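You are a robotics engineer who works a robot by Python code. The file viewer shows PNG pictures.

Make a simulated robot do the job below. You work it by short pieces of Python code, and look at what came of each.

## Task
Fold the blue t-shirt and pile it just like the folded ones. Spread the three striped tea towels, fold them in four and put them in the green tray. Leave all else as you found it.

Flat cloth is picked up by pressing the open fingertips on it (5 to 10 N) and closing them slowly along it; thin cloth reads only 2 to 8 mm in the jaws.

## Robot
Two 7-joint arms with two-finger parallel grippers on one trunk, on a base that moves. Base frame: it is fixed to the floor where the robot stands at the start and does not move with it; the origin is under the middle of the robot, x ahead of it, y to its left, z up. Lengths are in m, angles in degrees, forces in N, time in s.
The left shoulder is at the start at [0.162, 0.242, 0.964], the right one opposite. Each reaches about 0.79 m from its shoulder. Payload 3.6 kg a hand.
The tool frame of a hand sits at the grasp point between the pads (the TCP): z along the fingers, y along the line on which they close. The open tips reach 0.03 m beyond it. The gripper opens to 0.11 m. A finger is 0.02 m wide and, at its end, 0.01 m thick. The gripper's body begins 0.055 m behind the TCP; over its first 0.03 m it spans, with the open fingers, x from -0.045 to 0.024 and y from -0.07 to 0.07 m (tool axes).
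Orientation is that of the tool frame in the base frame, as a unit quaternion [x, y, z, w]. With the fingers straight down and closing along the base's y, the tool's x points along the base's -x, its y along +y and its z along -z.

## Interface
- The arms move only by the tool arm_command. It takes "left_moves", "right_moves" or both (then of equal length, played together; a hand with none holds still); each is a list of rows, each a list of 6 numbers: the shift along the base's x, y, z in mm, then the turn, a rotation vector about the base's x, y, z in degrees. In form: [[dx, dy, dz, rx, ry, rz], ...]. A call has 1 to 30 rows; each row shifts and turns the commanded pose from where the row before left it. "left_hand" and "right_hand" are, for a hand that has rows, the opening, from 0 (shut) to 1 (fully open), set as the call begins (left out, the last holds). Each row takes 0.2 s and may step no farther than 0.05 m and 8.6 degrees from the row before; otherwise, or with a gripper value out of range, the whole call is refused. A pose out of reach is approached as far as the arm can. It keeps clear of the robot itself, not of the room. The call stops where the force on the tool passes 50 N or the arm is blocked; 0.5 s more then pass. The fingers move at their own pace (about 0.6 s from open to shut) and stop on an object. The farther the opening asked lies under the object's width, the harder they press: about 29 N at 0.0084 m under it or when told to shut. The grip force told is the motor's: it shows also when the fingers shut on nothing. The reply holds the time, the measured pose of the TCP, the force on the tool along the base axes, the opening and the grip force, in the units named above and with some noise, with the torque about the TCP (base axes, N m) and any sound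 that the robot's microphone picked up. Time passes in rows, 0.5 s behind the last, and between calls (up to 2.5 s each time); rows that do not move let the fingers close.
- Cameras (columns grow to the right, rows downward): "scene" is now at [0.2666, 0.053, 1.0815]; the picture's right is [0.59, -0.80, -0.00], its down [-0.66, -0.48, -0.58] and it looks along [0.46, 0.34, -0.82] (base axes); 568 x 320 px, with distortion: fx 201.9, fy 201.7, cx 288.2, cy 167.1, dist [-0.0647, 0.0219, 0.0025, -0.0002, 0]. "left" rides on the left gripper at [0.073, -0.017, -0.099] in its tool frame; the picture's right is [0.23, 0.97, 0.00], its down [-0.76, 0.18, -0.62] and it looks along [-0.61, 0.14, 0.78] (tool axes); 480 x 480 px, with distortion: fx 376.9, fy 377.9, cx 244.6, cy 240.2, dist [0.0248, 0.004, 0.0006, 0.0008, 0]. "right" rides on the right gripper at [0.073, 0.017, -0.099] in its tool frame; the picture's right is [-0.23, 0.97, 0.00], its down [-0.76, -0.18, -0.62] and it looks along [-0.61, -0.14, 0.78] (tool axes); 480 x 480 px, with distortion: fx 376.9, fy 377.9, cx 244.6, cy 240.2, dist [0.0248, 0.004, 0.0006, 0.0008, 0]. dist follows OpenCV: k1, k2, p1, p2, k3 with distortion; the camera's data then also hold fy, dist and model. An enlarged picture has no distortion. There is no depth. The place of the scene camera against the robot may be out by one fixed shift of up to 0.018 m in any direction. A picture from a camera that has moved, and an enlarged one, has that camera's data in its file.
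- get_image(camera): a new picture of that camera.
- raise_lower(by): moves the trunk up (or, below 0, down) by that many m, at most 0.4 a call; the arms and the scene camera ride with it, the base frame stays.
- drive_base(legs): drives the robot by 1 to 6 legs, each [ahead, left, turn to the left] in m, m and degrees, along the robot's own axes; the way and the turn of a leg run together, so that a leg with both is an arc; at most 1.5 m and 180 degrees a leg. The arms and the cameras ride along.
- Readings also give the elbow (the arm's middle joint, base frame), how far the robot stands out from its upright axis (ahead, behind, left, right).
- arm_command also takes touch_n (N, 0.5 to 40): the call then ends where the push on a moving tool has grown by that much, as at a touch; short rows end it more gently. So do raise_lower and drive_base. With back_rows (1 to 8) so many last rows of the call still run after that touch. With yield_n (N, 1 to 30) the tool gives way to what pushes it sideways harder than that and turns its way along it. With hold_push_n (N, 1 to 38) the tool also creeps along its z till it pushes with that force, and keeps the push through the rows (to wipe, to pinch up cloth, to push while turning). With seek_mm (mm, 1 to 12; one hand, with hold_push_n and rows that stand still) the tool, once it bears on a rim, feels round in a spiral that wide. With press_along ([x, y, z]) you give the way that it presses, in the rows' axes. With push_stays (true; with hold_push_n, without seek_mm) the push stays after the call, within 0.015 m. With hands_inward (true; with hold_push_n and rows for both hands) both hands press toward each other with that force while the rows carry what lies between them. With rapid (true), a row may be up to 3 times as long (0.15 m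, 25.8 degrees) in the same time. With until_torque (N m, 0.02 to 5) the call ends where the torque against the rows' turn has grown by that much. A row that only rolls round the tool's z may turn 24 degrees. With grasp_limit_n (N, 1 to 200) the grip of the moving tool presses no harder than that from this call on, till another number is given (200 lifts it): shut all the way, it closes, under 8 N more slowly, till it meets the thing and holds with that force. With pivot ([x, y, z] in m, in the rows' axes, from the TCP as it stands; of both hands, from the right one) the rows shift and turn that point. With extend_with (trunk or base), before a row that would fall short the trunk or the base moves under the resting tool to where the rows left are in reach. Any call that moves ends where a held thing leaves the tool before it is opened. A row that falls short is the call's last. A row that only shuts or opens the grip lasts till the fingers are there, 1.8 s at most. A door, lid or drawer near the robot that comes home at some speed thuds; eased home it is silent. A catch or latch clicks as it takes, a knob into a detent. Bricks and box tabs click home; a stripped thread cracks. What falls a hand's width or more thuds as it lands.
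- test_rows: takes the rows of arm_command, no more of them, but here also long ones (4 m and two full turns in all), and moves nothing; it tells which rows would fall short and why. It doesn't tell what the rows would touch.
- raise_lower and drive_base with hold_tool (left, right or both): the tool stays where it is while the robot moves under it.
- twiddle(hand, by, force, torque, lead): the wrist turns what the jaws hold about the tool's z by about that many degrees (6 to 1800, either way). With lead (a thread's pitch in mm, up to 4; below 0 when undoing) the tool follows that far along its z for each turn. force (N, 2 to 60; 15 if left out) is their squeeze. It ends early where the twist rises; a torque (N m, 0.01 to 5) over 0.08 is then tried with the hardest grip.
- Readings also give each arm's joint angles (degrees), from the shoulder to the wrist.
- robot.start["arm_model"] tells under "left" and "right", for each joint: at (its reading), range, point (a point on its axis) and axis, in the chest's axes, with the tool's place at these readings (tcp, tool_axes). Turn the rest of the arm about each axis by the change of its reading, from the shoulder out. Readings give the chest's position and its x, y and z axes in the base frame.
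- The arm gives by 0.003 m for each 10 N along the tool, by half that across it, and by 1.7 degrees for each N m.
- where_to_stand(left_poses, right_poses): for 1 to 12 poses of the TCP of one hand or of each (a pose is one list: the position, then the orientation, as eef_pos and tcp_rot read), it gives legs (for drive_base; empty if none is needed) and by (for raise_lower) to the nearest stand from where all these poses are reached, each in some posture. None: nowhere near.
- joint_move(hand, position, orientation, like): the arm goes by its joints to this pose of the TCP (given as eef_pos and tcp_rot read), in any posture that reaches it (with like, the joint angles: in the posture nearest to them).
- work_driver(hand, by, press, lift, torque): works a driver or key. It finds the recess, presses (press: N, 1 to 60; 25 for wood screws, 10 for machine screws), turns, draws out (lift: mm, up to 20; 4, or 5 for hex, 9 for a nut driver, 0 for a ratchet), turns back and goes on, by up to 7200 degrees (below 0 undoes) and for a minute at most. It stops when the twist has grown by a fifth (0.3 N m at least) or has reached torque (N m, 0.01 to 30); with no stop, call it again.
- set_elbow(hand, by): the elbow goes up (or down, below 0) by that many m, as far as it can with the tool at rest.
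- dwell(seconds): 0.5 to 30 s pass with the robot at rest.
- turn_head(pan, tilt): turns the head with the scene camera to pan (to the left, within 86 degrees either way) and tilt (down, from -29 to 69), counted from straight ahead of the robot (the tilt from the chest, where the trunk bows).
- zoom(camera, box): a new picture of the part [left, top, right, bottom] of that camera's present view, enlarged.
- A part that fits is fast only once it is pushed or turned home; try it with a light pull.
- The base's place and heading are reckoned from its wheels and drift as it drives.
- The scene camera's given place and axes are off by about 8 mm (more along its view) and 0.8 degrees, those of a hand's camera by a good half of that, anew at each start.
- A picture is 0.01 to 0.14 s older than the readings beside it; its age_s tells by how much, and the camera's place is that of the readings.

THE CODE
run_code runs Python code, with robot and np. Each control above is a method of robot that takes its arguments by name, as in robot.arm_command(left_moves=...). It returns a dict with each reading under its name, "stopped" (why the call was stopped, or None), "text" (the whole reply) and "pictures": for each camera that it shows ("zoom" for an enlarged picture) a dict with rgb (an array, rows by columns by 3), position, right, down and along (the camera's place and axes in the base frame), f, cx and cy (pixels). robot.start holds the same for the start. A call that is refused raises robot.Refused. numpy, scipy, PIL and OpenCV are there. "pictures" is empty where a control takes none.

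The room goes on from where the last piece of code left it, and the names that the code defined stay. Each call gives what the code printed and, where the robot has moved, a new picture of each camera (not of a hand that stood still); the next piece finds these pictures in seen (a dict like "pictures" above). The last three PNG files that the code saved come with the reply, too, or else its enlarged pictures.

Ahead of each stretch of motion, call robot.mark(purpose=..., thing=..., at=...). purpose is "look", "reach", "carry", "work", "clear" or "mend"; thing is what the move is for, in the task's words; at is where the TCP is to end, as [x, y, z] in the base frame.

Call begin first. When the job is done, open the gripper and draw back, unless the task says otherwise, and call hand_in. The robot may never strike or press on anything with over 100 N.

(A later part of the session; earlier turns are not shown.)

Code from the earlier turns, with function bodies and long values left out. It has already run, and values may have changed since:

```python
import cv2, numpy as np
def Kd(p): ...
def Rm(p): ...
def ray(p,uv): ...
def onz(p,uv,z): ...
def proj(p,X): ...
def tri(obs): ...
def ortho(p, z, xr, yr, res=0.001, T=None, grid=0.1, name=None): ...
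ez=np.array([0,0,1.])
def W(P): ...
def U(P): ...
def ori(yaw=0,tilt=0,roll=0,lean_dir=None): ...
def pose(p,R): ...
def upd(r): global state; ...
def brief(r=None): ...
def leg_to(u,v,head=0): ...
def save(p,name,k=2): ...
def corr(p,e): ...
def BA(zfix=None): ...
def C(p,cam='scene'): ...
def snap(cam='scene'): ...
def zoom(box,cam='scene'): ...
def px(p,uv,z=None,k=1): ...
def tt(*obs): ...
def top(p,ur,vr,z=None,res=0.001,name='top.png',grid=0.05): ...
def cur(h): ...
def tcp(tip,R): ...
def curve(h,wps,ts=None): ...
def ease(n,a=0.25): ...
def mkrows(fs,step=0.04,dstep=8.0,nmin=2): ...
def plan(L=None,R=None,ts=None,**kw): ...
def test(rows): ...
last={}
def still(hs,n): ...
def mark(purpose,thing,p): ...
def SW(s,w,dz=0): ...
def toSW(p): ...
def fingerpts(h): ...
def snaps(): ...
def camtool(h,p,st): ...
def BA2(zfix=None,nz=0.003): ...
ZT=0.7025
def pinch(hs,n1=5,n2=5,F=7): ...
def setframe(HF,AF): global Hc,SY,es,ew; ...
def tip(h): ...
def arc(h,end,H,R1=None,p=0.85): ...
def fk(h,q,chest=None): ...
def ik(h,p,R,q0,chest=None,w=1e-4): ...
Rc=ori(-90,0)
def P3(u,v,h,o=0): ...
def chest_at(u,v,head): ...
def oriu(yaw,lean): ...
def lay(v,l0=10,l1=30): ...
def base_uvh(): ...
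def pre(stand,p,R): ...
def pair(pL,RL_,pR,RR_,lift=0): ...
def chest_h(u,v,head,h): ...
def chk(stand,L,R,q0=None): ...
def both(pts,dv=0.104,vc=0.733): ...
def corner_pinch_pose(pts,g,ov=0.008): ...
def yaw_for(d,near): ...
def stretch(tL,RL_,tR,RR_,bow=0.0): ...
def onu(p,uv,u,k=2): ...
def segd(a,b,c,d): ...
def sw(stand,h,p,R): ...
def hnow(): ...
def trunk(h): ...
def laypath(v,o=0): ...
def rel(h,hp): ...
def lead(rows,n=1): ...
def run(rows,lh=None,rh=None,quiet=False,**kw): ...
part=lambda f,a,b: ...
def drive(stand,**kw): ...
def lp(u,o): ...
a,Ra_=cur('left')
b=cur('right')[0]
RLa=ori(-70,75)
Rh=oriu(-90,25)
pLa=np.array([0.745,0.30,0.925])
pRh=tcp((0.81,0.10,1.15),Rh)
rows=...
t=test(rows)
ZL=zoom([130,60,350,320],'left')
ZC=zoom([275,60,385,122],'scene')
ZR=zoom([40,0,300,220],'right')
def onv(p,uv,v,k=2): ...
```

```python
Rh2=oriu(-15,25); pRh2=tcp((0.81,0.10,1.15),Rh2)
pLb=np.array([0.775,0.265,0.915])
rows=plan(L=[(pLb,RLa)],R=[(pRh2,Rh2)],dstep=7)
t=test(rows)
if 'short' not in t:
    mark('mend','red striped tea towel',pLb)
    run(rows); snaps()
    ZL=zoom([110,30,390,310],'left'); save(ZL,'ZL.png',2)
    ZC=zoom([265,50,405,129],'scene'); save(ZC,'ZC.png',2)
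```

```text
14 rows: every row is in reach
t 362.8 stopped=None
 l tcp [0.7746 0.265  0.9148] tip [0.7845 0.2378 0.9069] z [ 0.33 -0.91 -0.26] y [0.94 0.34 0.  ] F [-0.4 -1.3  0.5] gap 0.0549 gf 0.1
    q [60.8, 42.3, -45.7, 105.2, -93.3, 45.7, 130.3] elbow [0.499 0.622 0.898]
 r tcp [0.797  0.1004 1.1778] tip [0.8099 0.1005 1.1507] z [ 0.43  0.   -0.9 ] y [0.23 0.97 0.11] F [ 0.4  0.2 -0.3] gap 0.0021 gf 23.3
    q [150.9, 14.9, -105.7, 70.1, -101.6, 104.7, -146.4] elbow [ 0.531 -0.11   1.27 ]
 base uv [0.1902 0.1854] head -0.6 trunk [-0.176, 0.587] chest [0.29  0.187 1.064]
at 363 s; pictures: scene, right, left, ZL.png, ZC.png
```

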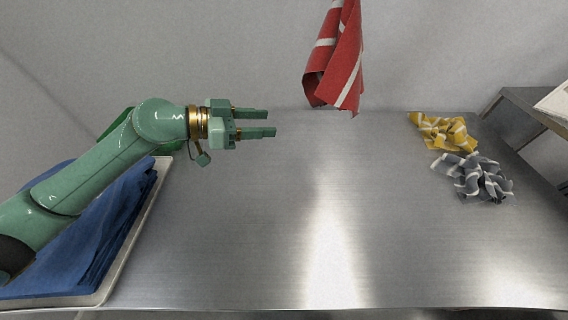

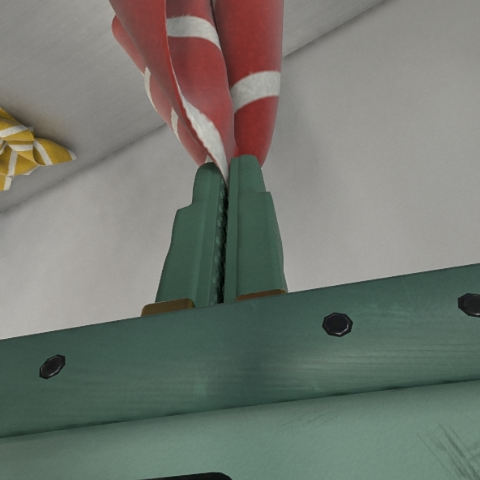

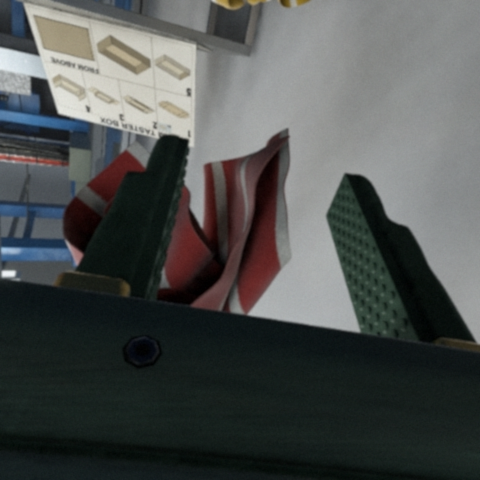

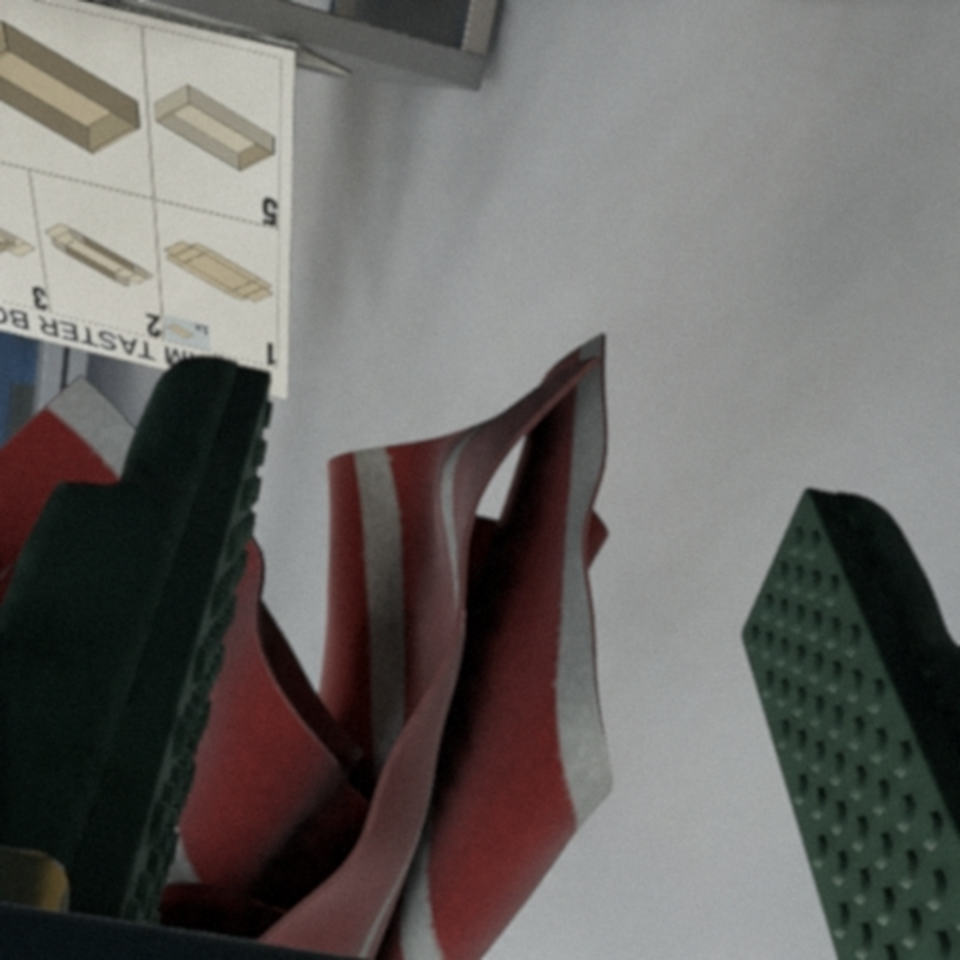

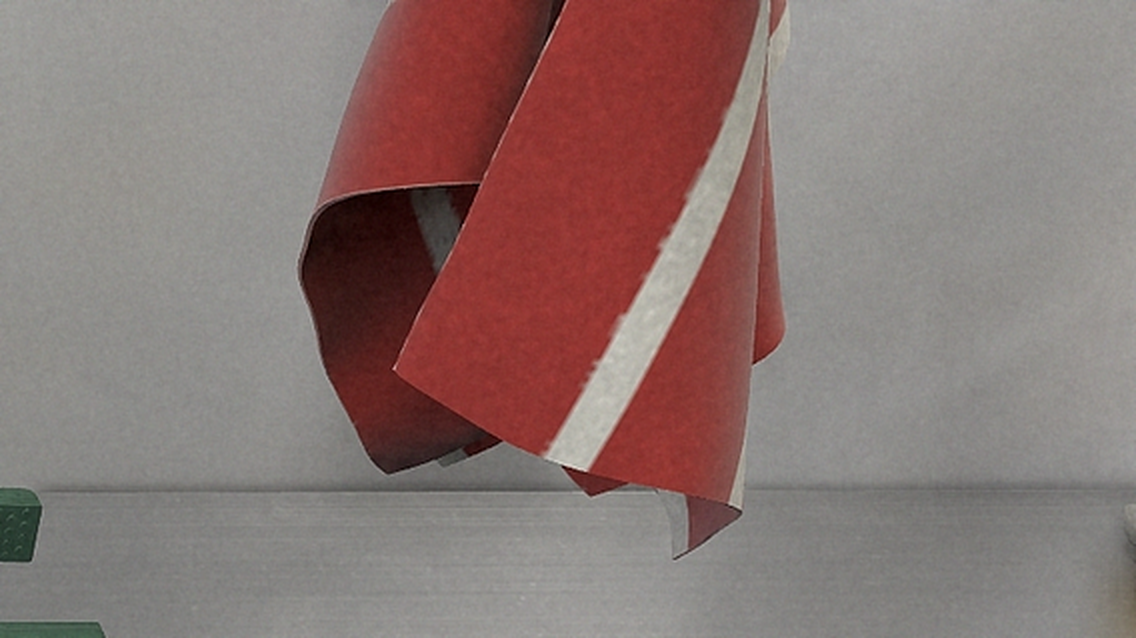

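```python
for n,a_,b_ in [('red low',(598,358),(388,473)),('white low',(604,335),(440,465)),('edge',(465,610),(300,270)),('edge2',(520,440),(328,375))]:
    X,res=tt((ZL,a_,2),(ZC,b_,2)); print(n,X.round(4),res.round(4))
ZL=zoom([110,30,390,310],'left'); save(ZL,'ZL.png',2)
ZC=zoom([265,50,405,129],'scene'); save(ZC,'ZC.png',2)
```

```text
red low [0.8494 0.1336 0.9015] [0.0001 0.0001]
white low [0.8597 0.1158 0.8983] [0.0004 0.0004]
edge [0.8318 0.1578 0.961 ] [0.0164 0.0164]
edge2 [0.8379 0.1498 0.9277] [0.0138 0.0138]
at 364 s; pictures: ZL.png, ZC.png
```

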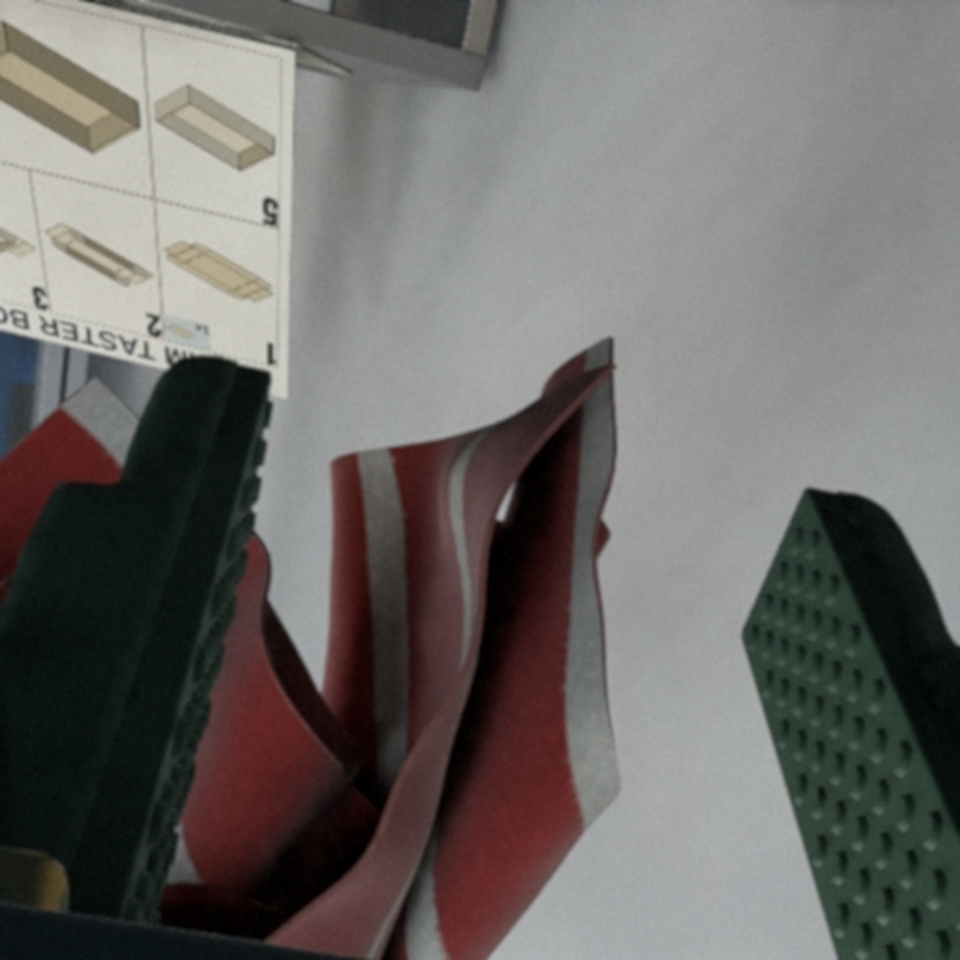

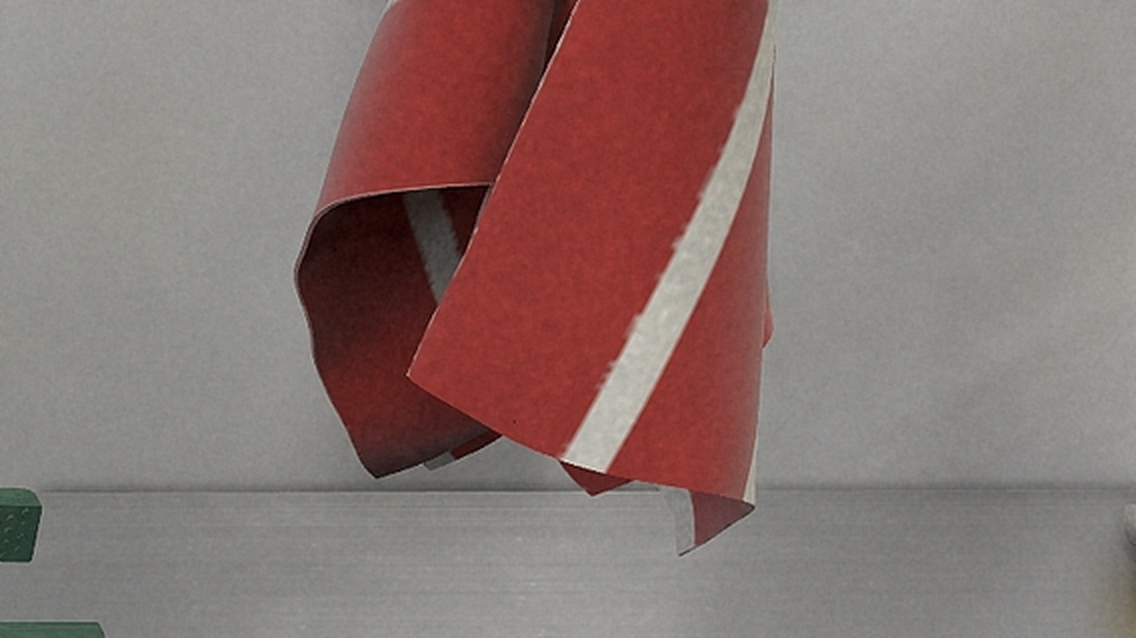

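```python
RLb=ori(-75,72); d=U(RLb.apply([0,0,1]))
tipA=np.array([0.848,0.128,0.916]); pA=tcp(tipA,RLb)
rows=plan(L=[(pA-0.05*d,RLb),(pA,RLb)],ts=[0.6,1.0],step=0.025)
t=test(rows)
if 'short' not in t:
    mark('mend','red striped tea towel',pA)
    run(rows,lh=0.38); snaps()
    ZL=zoom([110,30,390,310],'left'); save(ZL,'ZL.png',2)
    ZC=zoom([255,60,385,133],'scene'); save(ZC,'ZC.png',2)
```

```text
8 rows: every row is in reach
t 365.9 stopped=None
 l tcp [0.8415 0.1553 0.9241] tip [0.8487 0.1277 0.9149] z [ 0.24 -0.92 -0.31] y [0.97 0.25 0.  ] F [-0.6 -1.3  0.5] gap 0.0419 gf 0.2
    q [75.8, 20.4, -53.8, 79.2, -94.9, 52.2, 122.8] elbow [0.579 0.513 0.921]
 r tcp [0.7972 0.1004 1.1777] tip [0.81   0.1006 1.1506] z [ 0.43  0.   -0.9 ] y [0.23 0.97 0.11] F [ 0.5  0.5 -0.4] gap 0.0021 gf 22.9
    q [150.9, 14.9, -105.7, 70.1, -101.6, 104.7, -146.3] elbow [ 0.531 -0.11   1.27 ]
 base uv [0.1902 0.1854] head -0.6 trunk [-0.176, 0.587] chest [0.291 0.187 1.064]
at 366 s; pictures: scene, left, ZL.png, ZC.png
```

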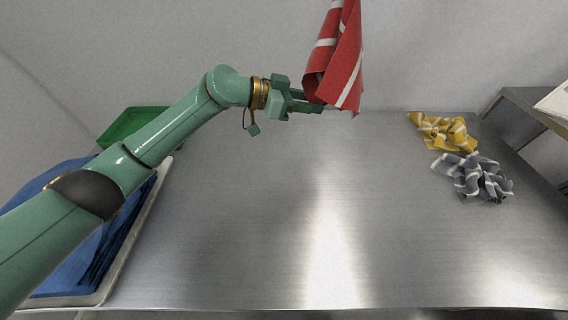

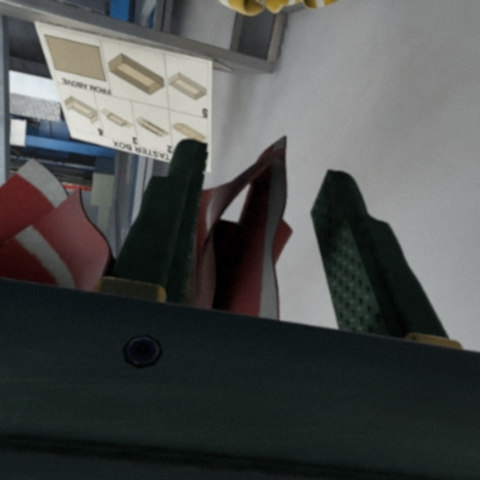

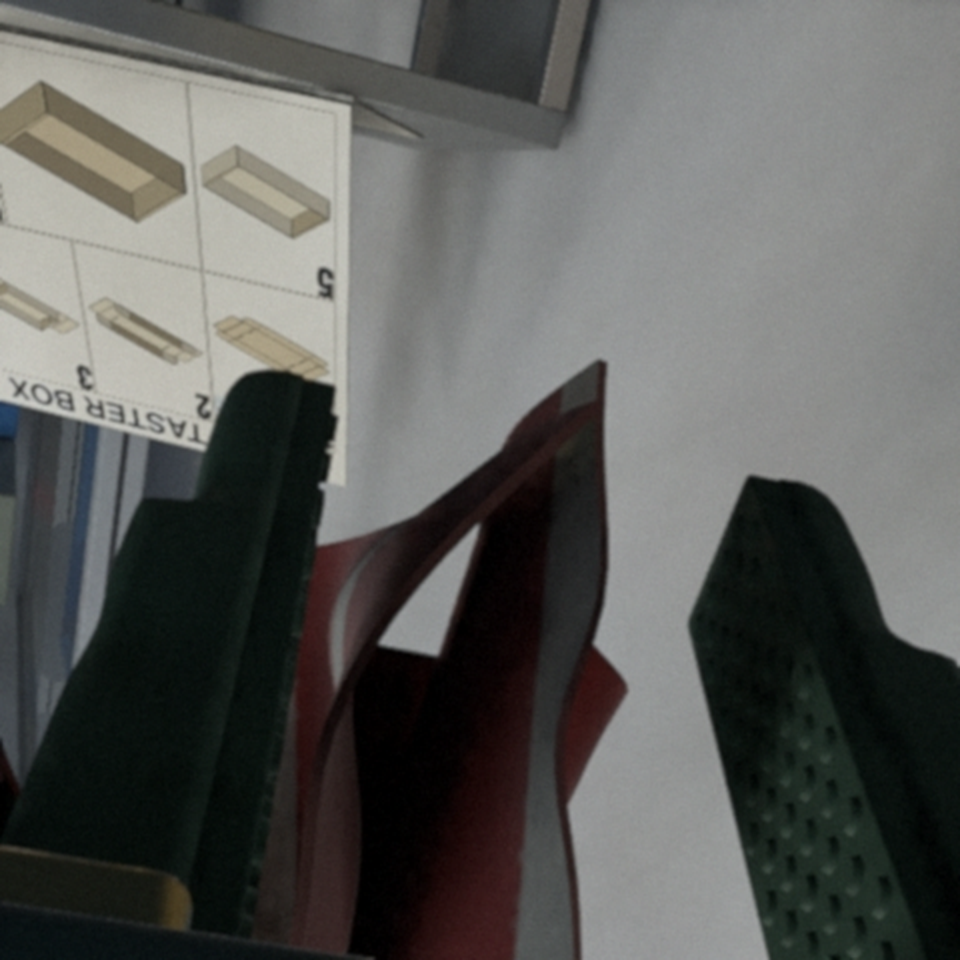

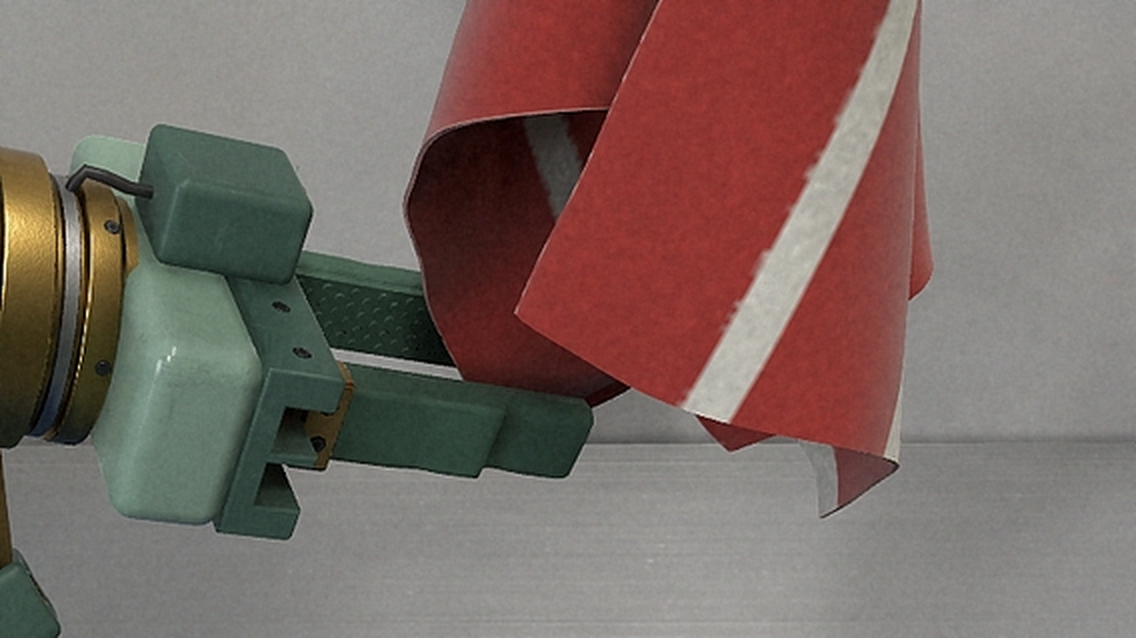

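```python
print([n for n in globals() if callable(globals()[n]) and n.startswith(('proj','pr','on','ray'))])
ZLo=ZL
pl,Rl_=cur('left')
def intool(X,h='left'):
    p,R=cur(h);return R.inv().apply(W(np.array(X)-p))
for X in [(0.851,0.135,0.9015),(0.861,0.118,0.898),(0.838,0.150,0.928)]: print(X,intool(X).round(4))
print(onv(ZL,(598,405),0.135).round(3),onv(ZL,(603,362),0.118).round(3))
```

```text
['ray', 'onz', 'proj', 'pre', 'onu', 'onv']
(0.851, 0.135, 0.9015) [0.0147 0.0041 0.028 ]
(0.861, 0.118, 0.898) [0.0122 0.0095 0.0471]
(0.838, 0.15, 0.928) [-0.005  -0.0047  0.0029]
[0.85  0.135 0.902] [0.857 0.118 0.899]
at 366 s; pictures: none, as the robot has not moved
```

```python
run(still(['left'],4),lh=0,grasp_limit_n=25)
Rlh=oriu(-90,30); pLh=tcp((0.76,0.24,1.25),Rlh)
RRa=ori(-115,-70); pRa=np.array([0.70,0.03,0.88])
a=cur('left')[0]; b,Rb_=cur('right')
rows=plan(L=[(a+np.array([0,0.03,0.02]),cur('left')[1]),(np.array([0.79,0.28,1.08]),ori(-82,38)),(pLh,Rlh)],
          R=[(b+np.array([-0.01,-0.02,0.03]),Rb_),(np.array([0.72,-0.08,1.10]),ori(-70,-20)),(pRa,RRa)],ts=[0.1,0.55,1.0],step=0.045,dstep=8.4)
t=test(rows)
chk((0.19,0.185,-0.6,0.09),[(pLh,Rlh)],[(np.array([0.72,-0.08,1.10]),ori(-70,-20)),(pRa,RRa),(tcp((0.76,0.2,0.85),RRa),RRa)])
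```

```text
t 368.1 stopped=None
 l tcp [0.8405 0.1555 0.9246] tip [0.8477 0.1279 0.9153] z [ 0.24 -0.92 -0.31] y [ 0.97  0.25 -0.  ] F [-0.6 -1.3  0.5] gap 0.0026 gf 29.2
    q [75.8, 20.5, -53.9, 79.5, -95.1, 52.2, 123.4] elbow [0.579 0.513 0.921]
 r tcp [0.7972 0.1004 1.1777] tip [0.81   0.1006 1.1506] z [ 0.43  0.   -0.9 ] y [0.23 0.97 0.11] F [ 0.5  0.5 -0.5] gap 0.0021 gf 23.0
    q [150.9, 14.9, -105.7, 70.1, -101.6, 104.7, -146.3] elbow [ 0.531 -0.11   1.27 ]
 base uv [0.1902 0.1854] head -0.6 trunk [-0.176, 0.587] chest [0.29  0.187 1.064]
23 rows: every row is in reach
(0.19, 0.185, -0.6, 0.09) l [0.74 0.24 1.28] [ 158.   10.  -96.   63. -112.  122.  101.] err 0.0000 elbow [0.51 0.45 1.3 ]
(0.19, 0.185, -0.6, 0.09) r [ 0.72 -0.08  1.1 ] [ 147.   46. -111.   81.  -87.  122. -116.] err 0.0000 elbow [ 0.49 -0.27  1.2 ]
(0.19, 0.185, -0.6, 0.09) r [0.7  0.03 0.88] [ 100.   69. -105.  122.  -38.   12.  -75.] err 0.0000 elbow [ 0.44 -0.34  1.03]
(0.19, 0.185, -0.6, 0.09) r [0.75 0.17 0.86] [  73.   40.  -73.  110. -122.   27.   -7.] err 0.0000 elbow [ 0.53 -0.24  0.92]
at 368 s; pictures: scene, left
```

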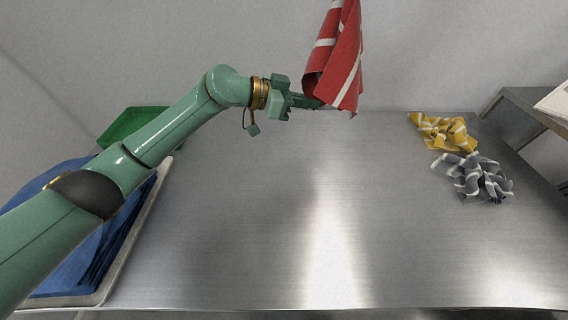

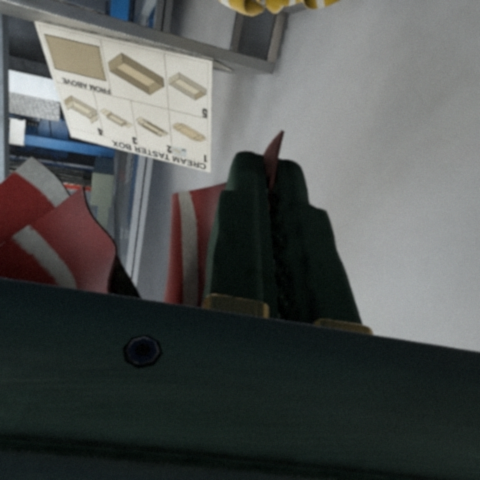

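```python
fL,fR=stretch((0.79,0.31,1.17),oriu(-90,30),(0.80,0.09,1.10),oriu(-45,15),bow=0.01)
rows=plan(L=fL,R=fR,step=0.04)
t=test(rows)
if 'short' not in t:
    mark('mend','red striped tea towel',fL(1)[0])
    run(rows); snaps()
    ZC=zoom([170,0,430,146],'scene'); save(ZC,'ZC.png',2)
```

```text
12 rows: every row is in reach
t 371.6 stopped=None
 l tcp [0.7746 0.3101 1.1966] tip [0.7897 0.3102 1.1706] z [ 0.5   0.   -0.87] y [0.87 0.   0.5 ] F [ 0.6 -0.9 -0.2] gap 0.0026 gf 29.1
    q [144.6, 25.4, -88.4, 82.0, -123.8, 118.9, 107.1] elbow [0.542 0.534 1.242]
 r tcp [0.7923 0.0891 1.1293] tip [0.8    0.0892 1.1003] z [ 0.26  0.   -0.97] y [0.68 0.71 0.18] F [0.3 1.5 0.1] gap 0.0021 gf 23.0
    q [146.1, 16.1, -106.5, 70.1, -99.5, 109.3, -120.3] elbow [ 0.548 -0.116  1.249]
 base uv [0.1902 0.1854] head -0.6 trunk [-0.176, 0.587] chest [0.29  0.187 1.064]
at 372 s; pictures: scene, right, left, ZC.png
```

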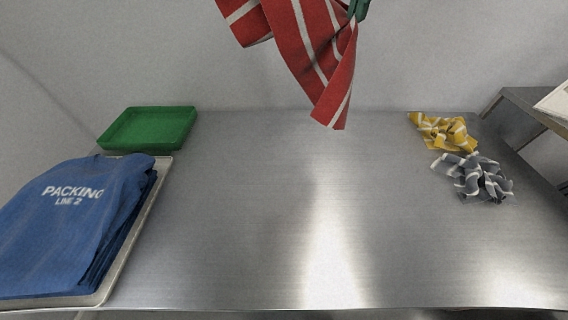

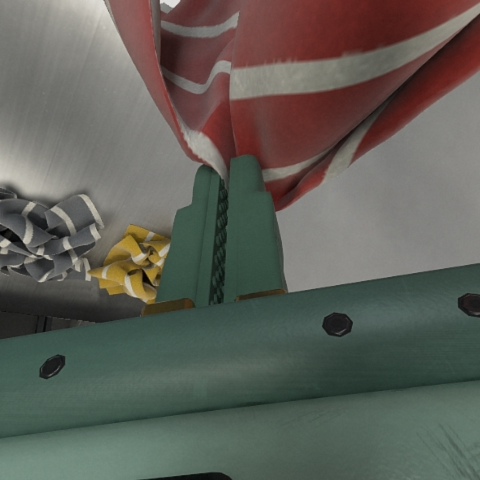

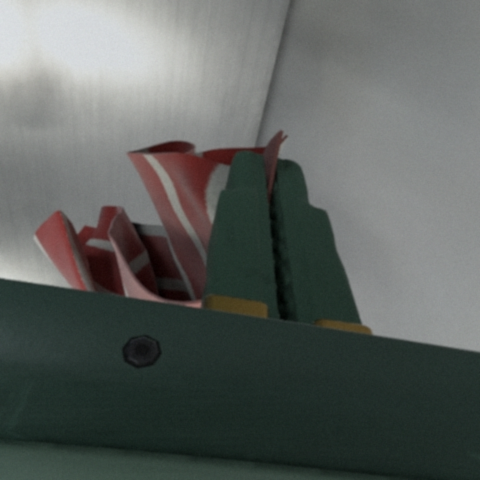

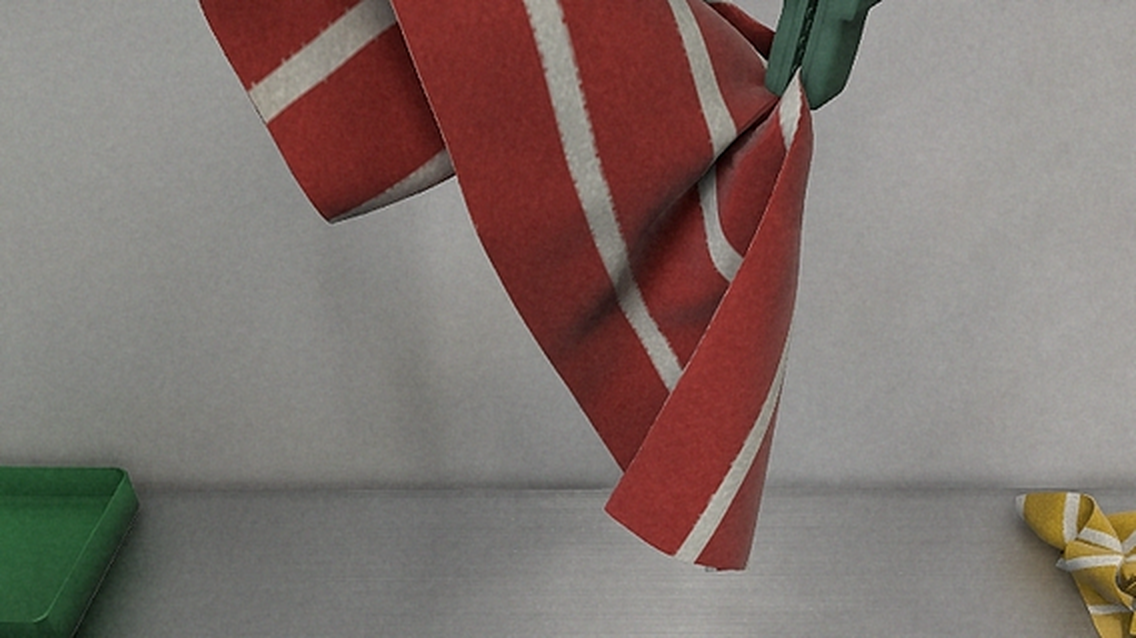

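```python
ZL=zoom([200,100,330,230],'left'); save(ZL,'ZL.png',2)
ZL2=zoom([10,90,310,390],'left'); save(ZL2,'ZL2.png',2)
save(snap('right'),'r.png',2)
```

```text
at 374 s; pictures: ZL.png, ZL2.png, r.png
```

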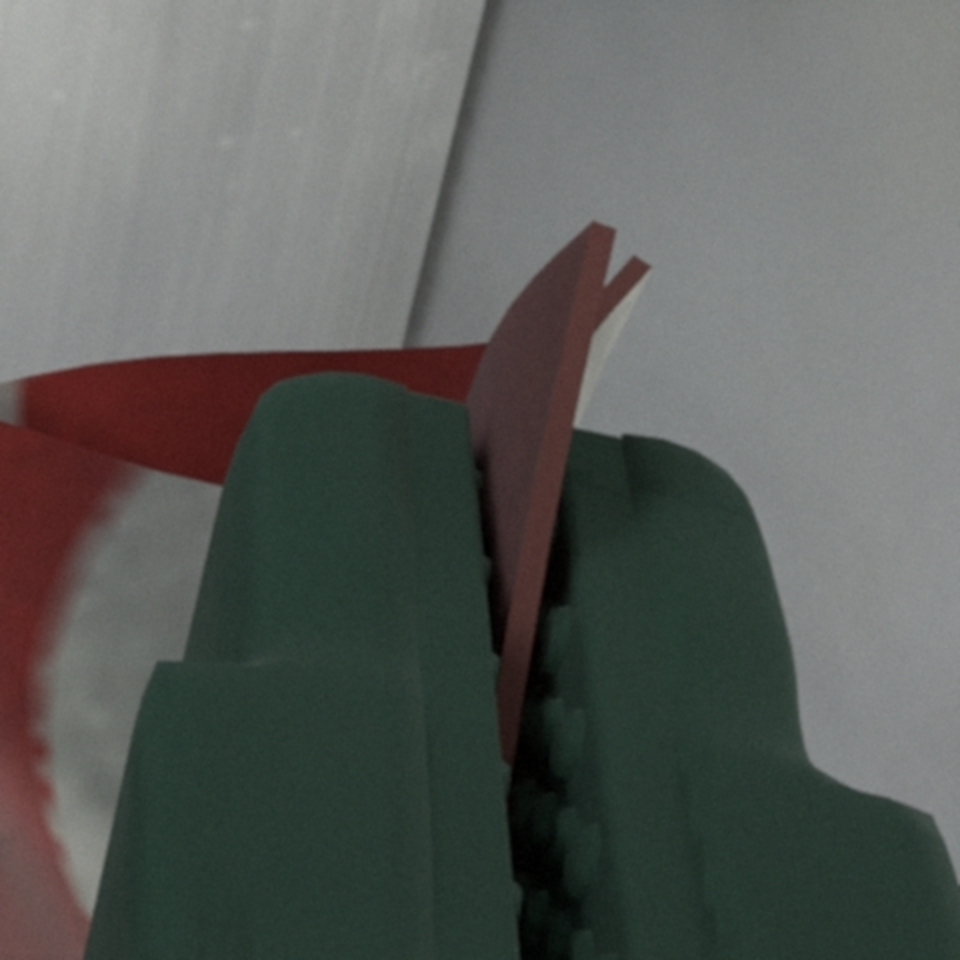

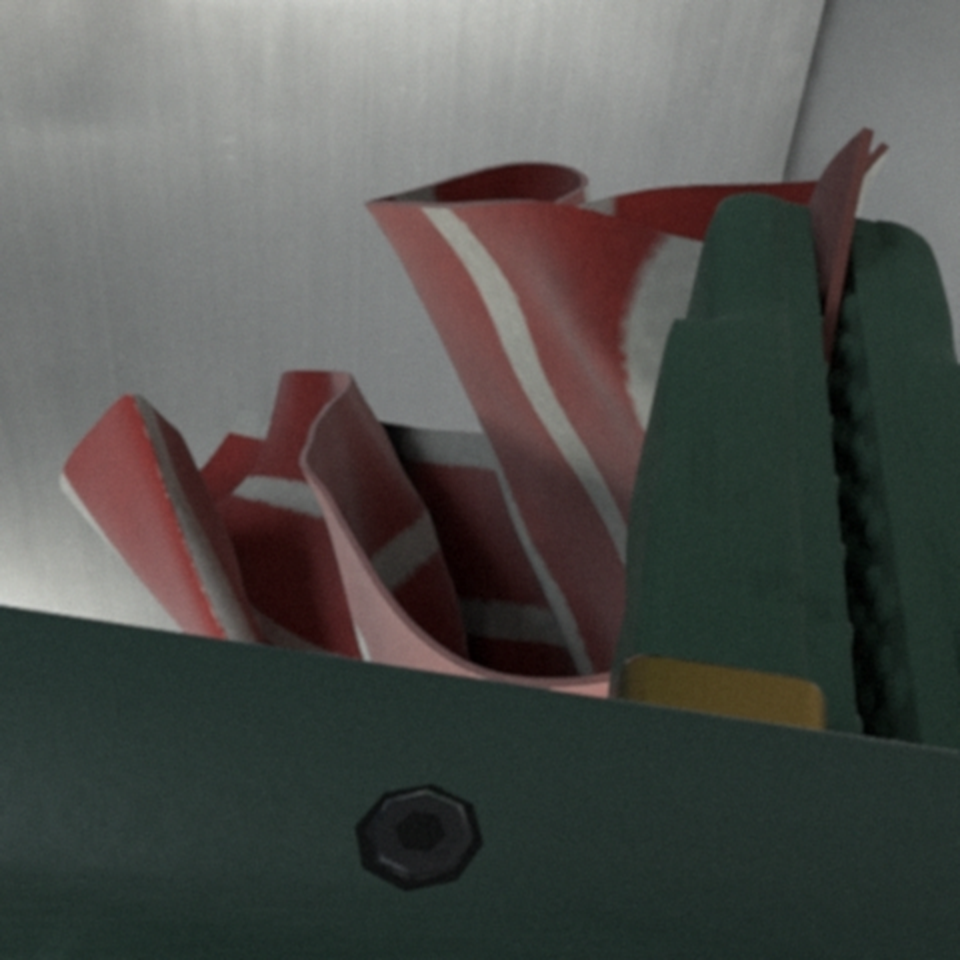

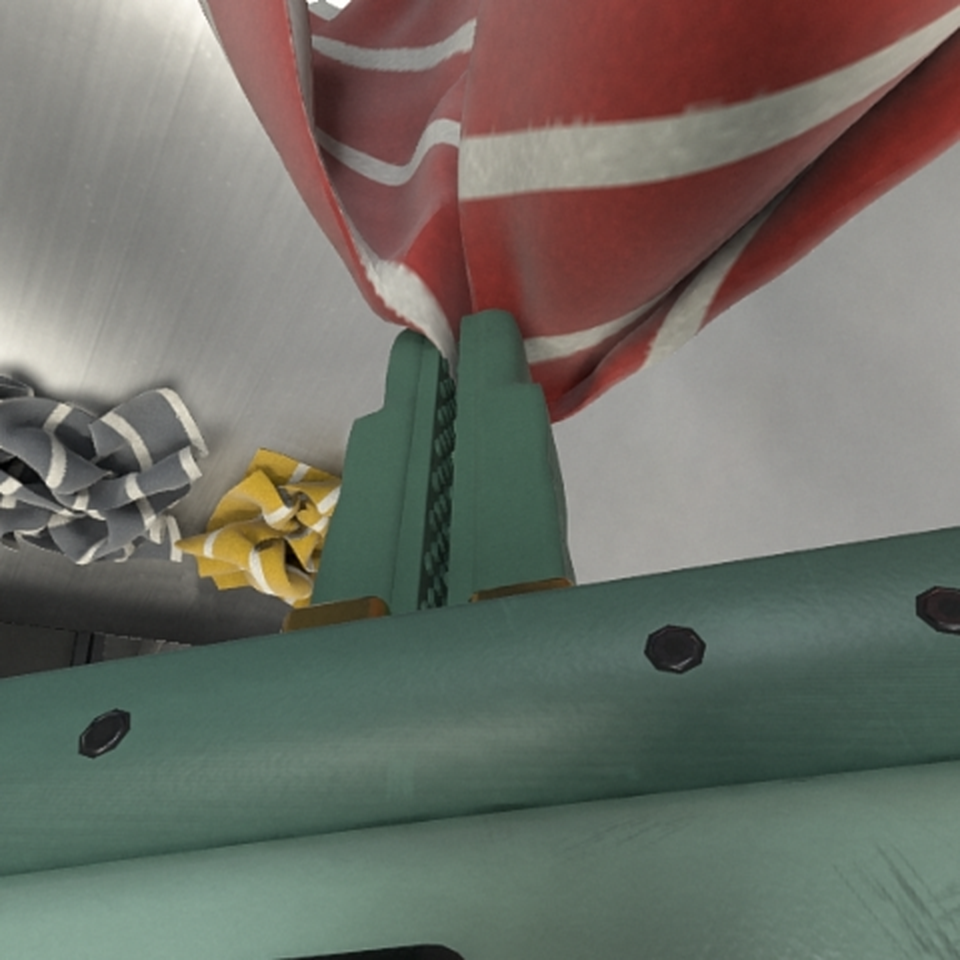

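```python
Rlh=oriu(-90,30); pLh=tcp((0.77,0.24,1.255),Rlh)
RRa=ori(-115,-70); pRa=np.array([0.70,0.04,0.87])
a,Ra_=cur('left'); b,Rb_=cur('right')
rows=plan(L=[(a+np.array([0,-0.012,0.012]),Ra_),((a+pLh)/2+np.array([0,-0.015,0.02]),Rlh),(pLh,Rlh)],
          R=[(b+np.array([-0.008,-0.02,0.02]),Rb_),(np.array([0.72,-0.05,1.05]),ori(-78,-25)),(pRa,RRa)],ts=[0.1,0.55,1.0],step=0.045,dstep=8.4)
t=test(rows)
if 'short' not in t:
    mark('mend','red striped tea towel',pRa)
    run(lead(rows),rh=0.5); snaps()
    save(last['right'],'r.png',2)
    ZC=zoom([170,20,400,150],'scene'); save(ZC,'ZC.png',2)
```

```text
19 rows: every row is in reach
t 379.4 stopped=None
 l tcp [0.756  0.2394 1.2808] tip [0.771  0.2394 1.2548] z [ 0.5  -0.   -0.87] y [ 0.87 -0.    0.5 ] F [ 0.5  0.2 -0.2] gap 0.0026 gf 29.0
    q [154.4, 7.8, -90.7, 57.1, -120.5, 126.4, 96.2] elbow [0.52  0.44  1.291]
 r tcp [0.7002 0.0397 0.8695] tip [0.7121 0.0652 0.8592] z [ 0.4   0.85 -0.34] y [ 0.91 -0.42 -0.  ] F [0.7 0.2 0.1] gap 0.0546 gf 0.1
    q [87.0, 67.8, -92.3, 121.0, -56.2, 13.6, -60.3] elbow [ 0.441 -0.334  1.009]
 base uv [0.1902 0.1854] head -0.6 trunk [-0.176, 0.587] chest [0.29  0.187 1.064]
at 380 s; pictures: scene, right, left, r.png, ZC.png
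```

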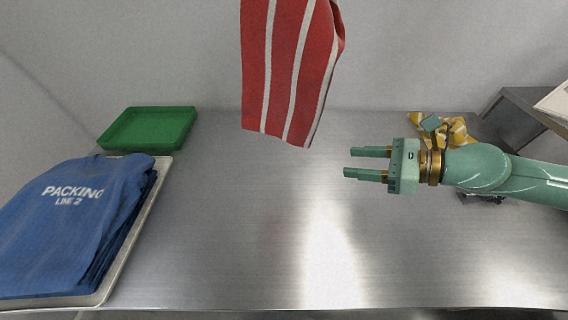

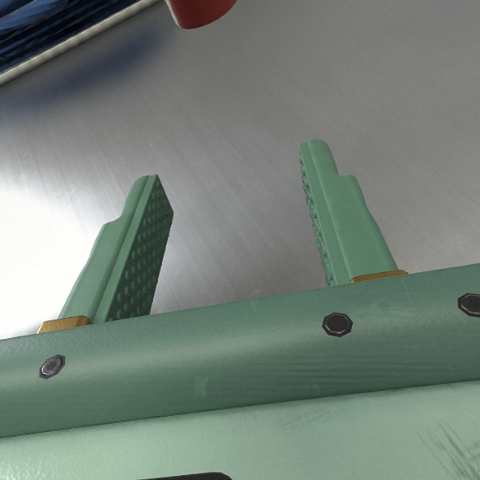

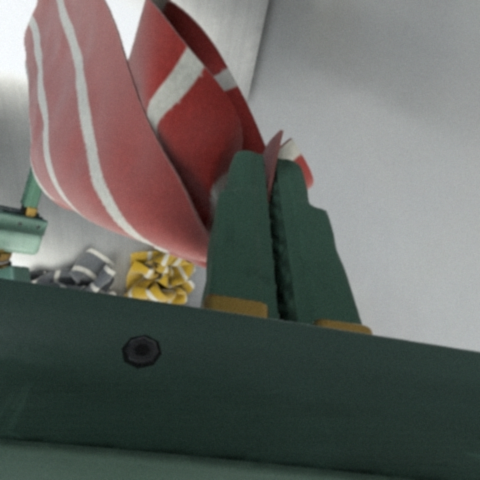

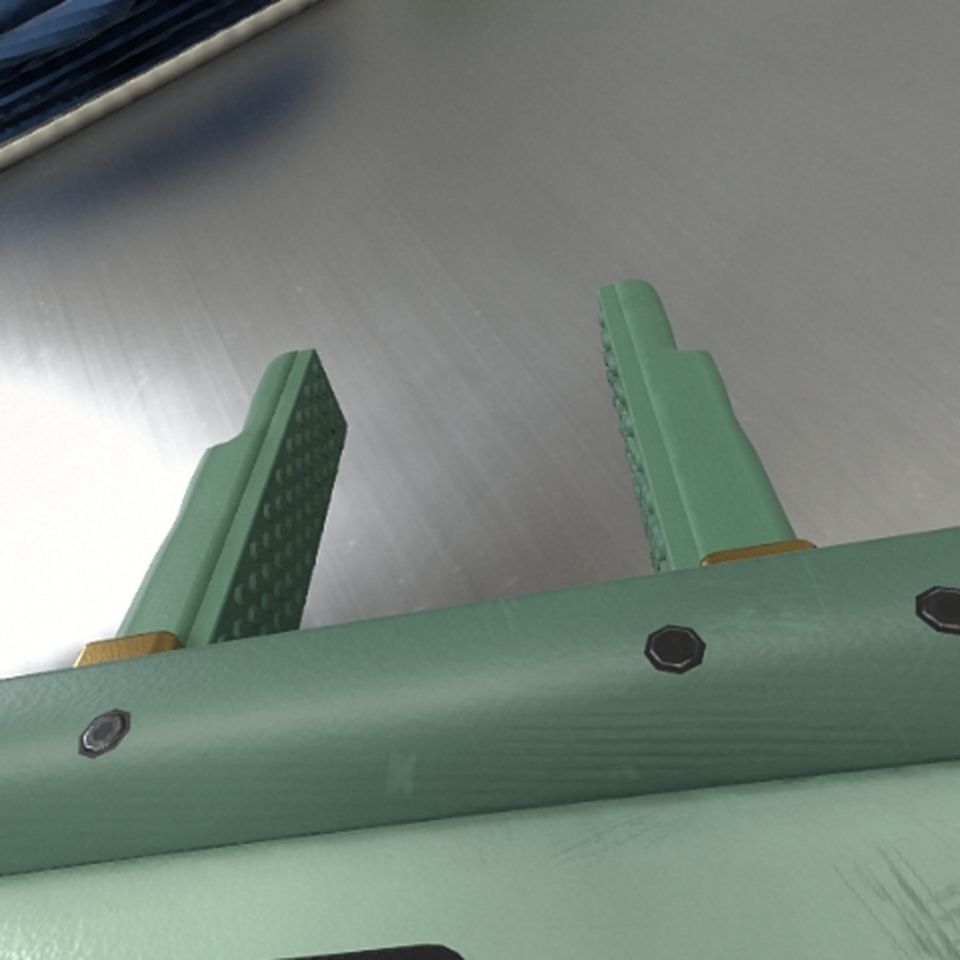

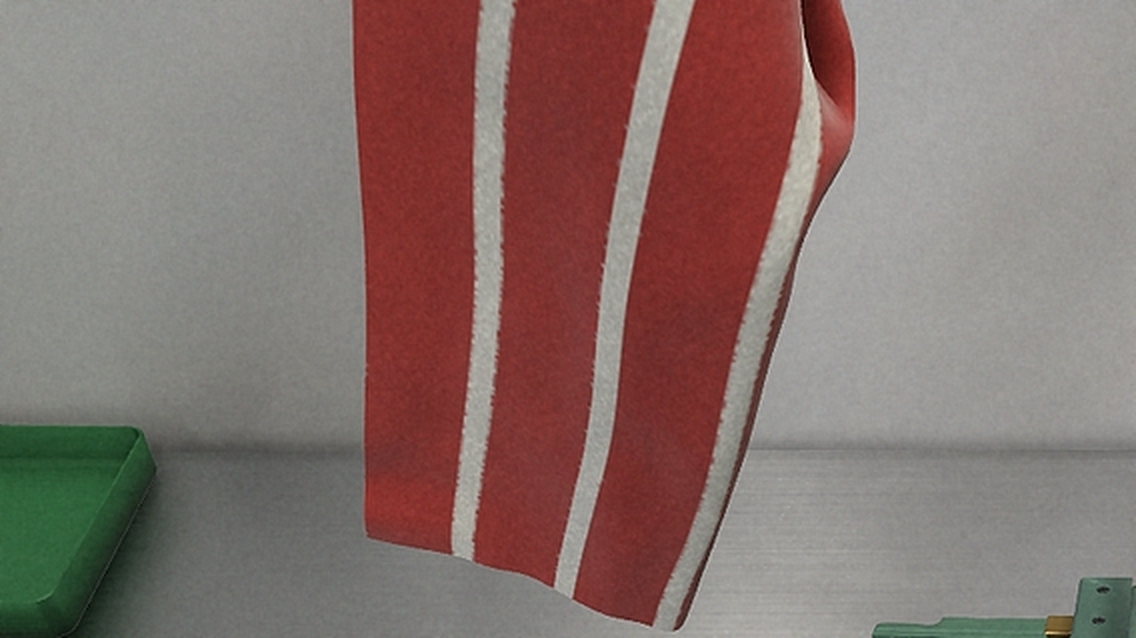

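```python
snaps(); save(last['left'],'l.png',2); save(last['right'],'r.png',2)
ZC=zoom([130,0,430,169],'scene'); save(ZC,'ZC.png',2)
```

```text
at 383 s; pictures: l.png, r.png, ZC.png
```

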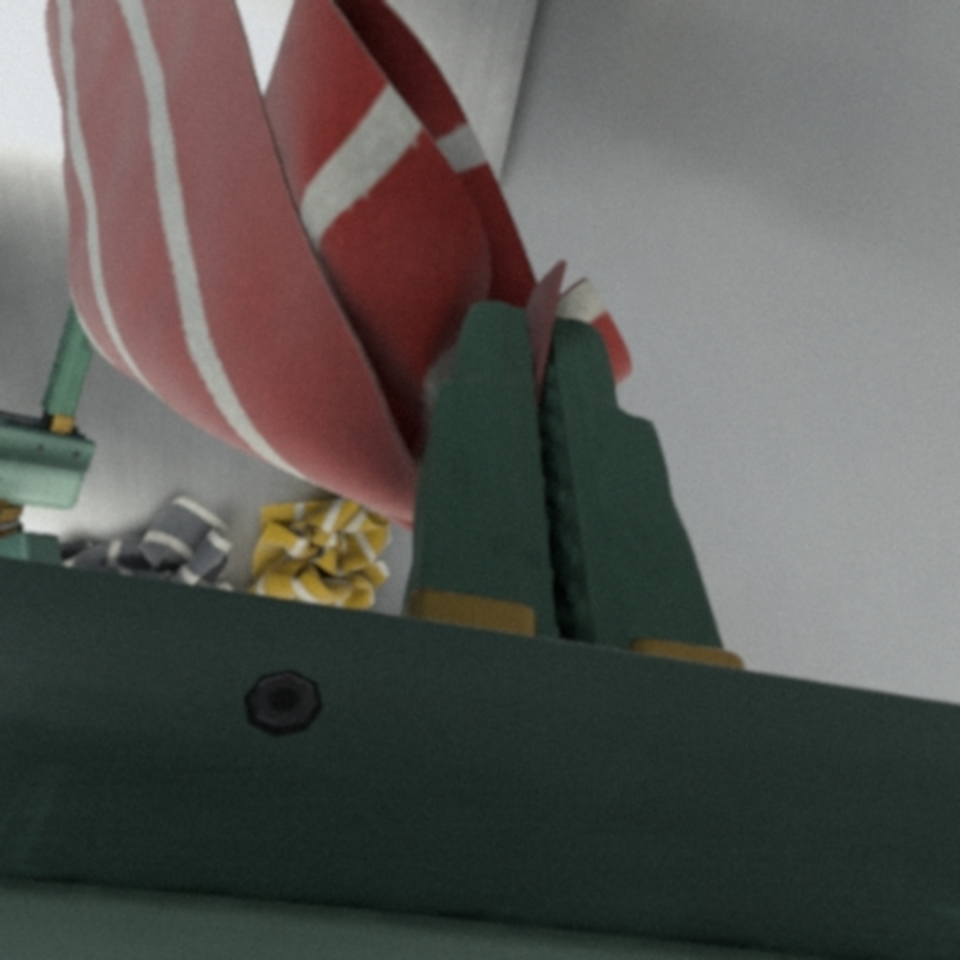

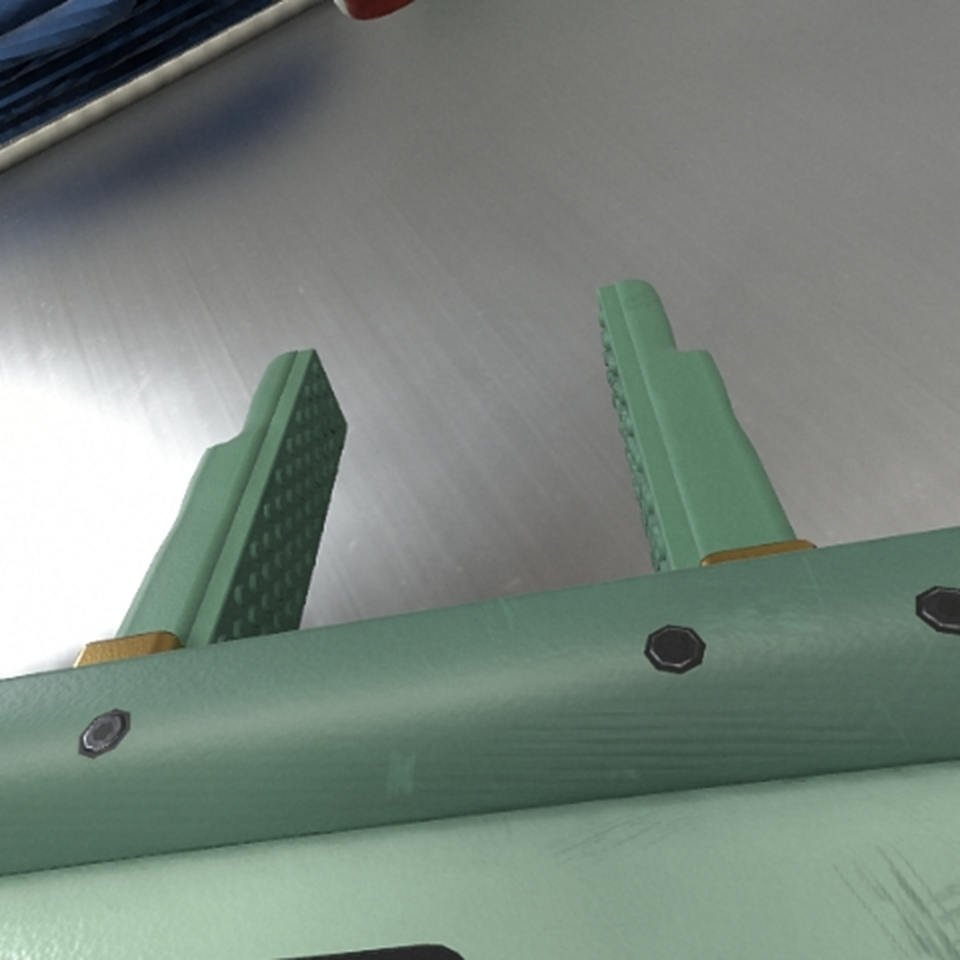

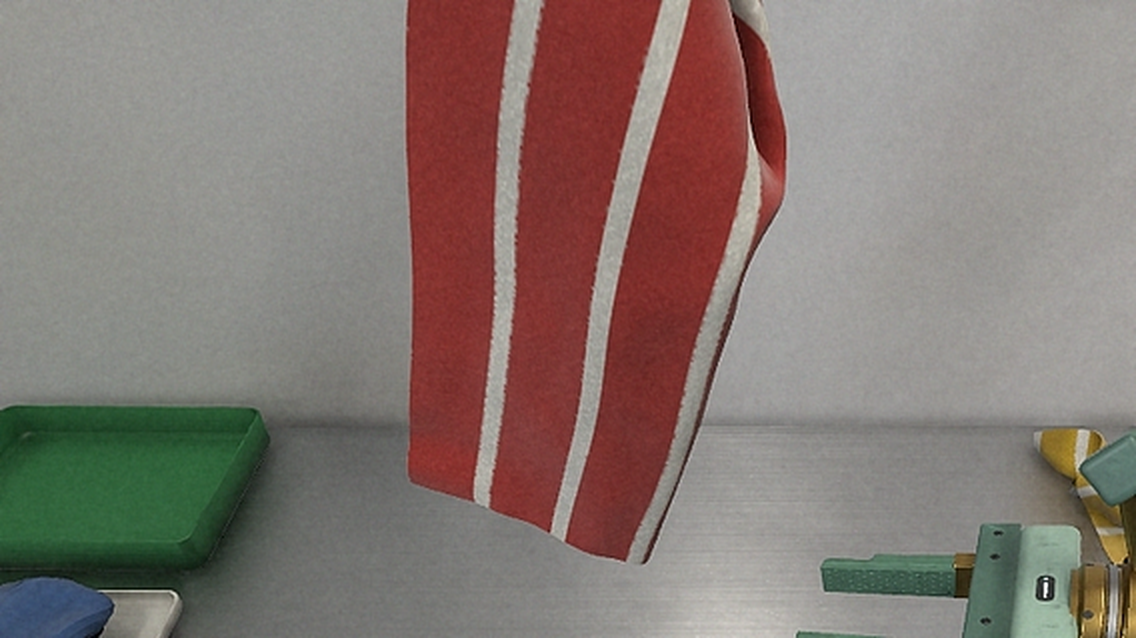

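```python
Ra1,Ra2,Ra3=oriu(-135,25),oriu(-180,18),oriu(-180,0)
Lw=[(tcp((0.71,0.37,1.22),Ra1),Ra1),(tcp((0.665,0.44,1.14),Ra2),Ra2),(tcp((0.67,0.41,1.07),Ra2),Ra2),(tcp((0.72,0.11,0.765),Ra3),Ra3),(tcp((0.73,0.055,ZT+0.016),Ra3),Ra3)]
hR=(P3(0.70,-0.17,0.14),Rc)
Rw=[(np.array([0.70,-0.04,0.88]),ori(-108,-50)),(np.array([0.70,-0.12,0.88]),ori(-98,-22)),hR,hR,hR]
rows=plan(L=Lw,R=Rw,ts=[0.22,0.42,0.52,0.9,1.0],step=0.04)
t=test(rows)
if 'short' not in t:
    mark('mend','red striped tea towel',Lw[-1][0])
    run(rows); snaps()
    top(last['scene'],(0.45,0.95),(-0.1,0.6),name='top.png')
```

```text
40 rows: every row is in reach
t 393.8 stopped=None
 l tcp [0.7292 0.0548 0.7486] tip [0.7292 0.0548 0.7186] z [-0. -0. -1.] y [-0. -1.  0.] F [-0.1  0.2  0.6] gap 0.0026 gf 29.4
    q [96.1, -18.0, -101.1, 47.5, -119.5, 92.6, 39.3] elbow [0.592 0.303 1.002]
 r tcp [ 0.6995 -0.1697  0.8728] tip [ 0.6995 -0.1696  0.8428] z [-0.  0. -1.] y [ 1. -0. -0.] F [ 0.5  0.4 -0.2] gap 0.0546 gf 0.0
    q [128.8, 63.8, -117.6, 105.9, -111.7, 96.6, -80.6] elbow [ 0.459 -0.324  1.107]
 base uv [0.1902 0.1854] head -0.6 trunk [-0.176, 0.587] chest [0.29  0.186 1.064]
at 394 s; pictures: scene, right, left, top.png
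```

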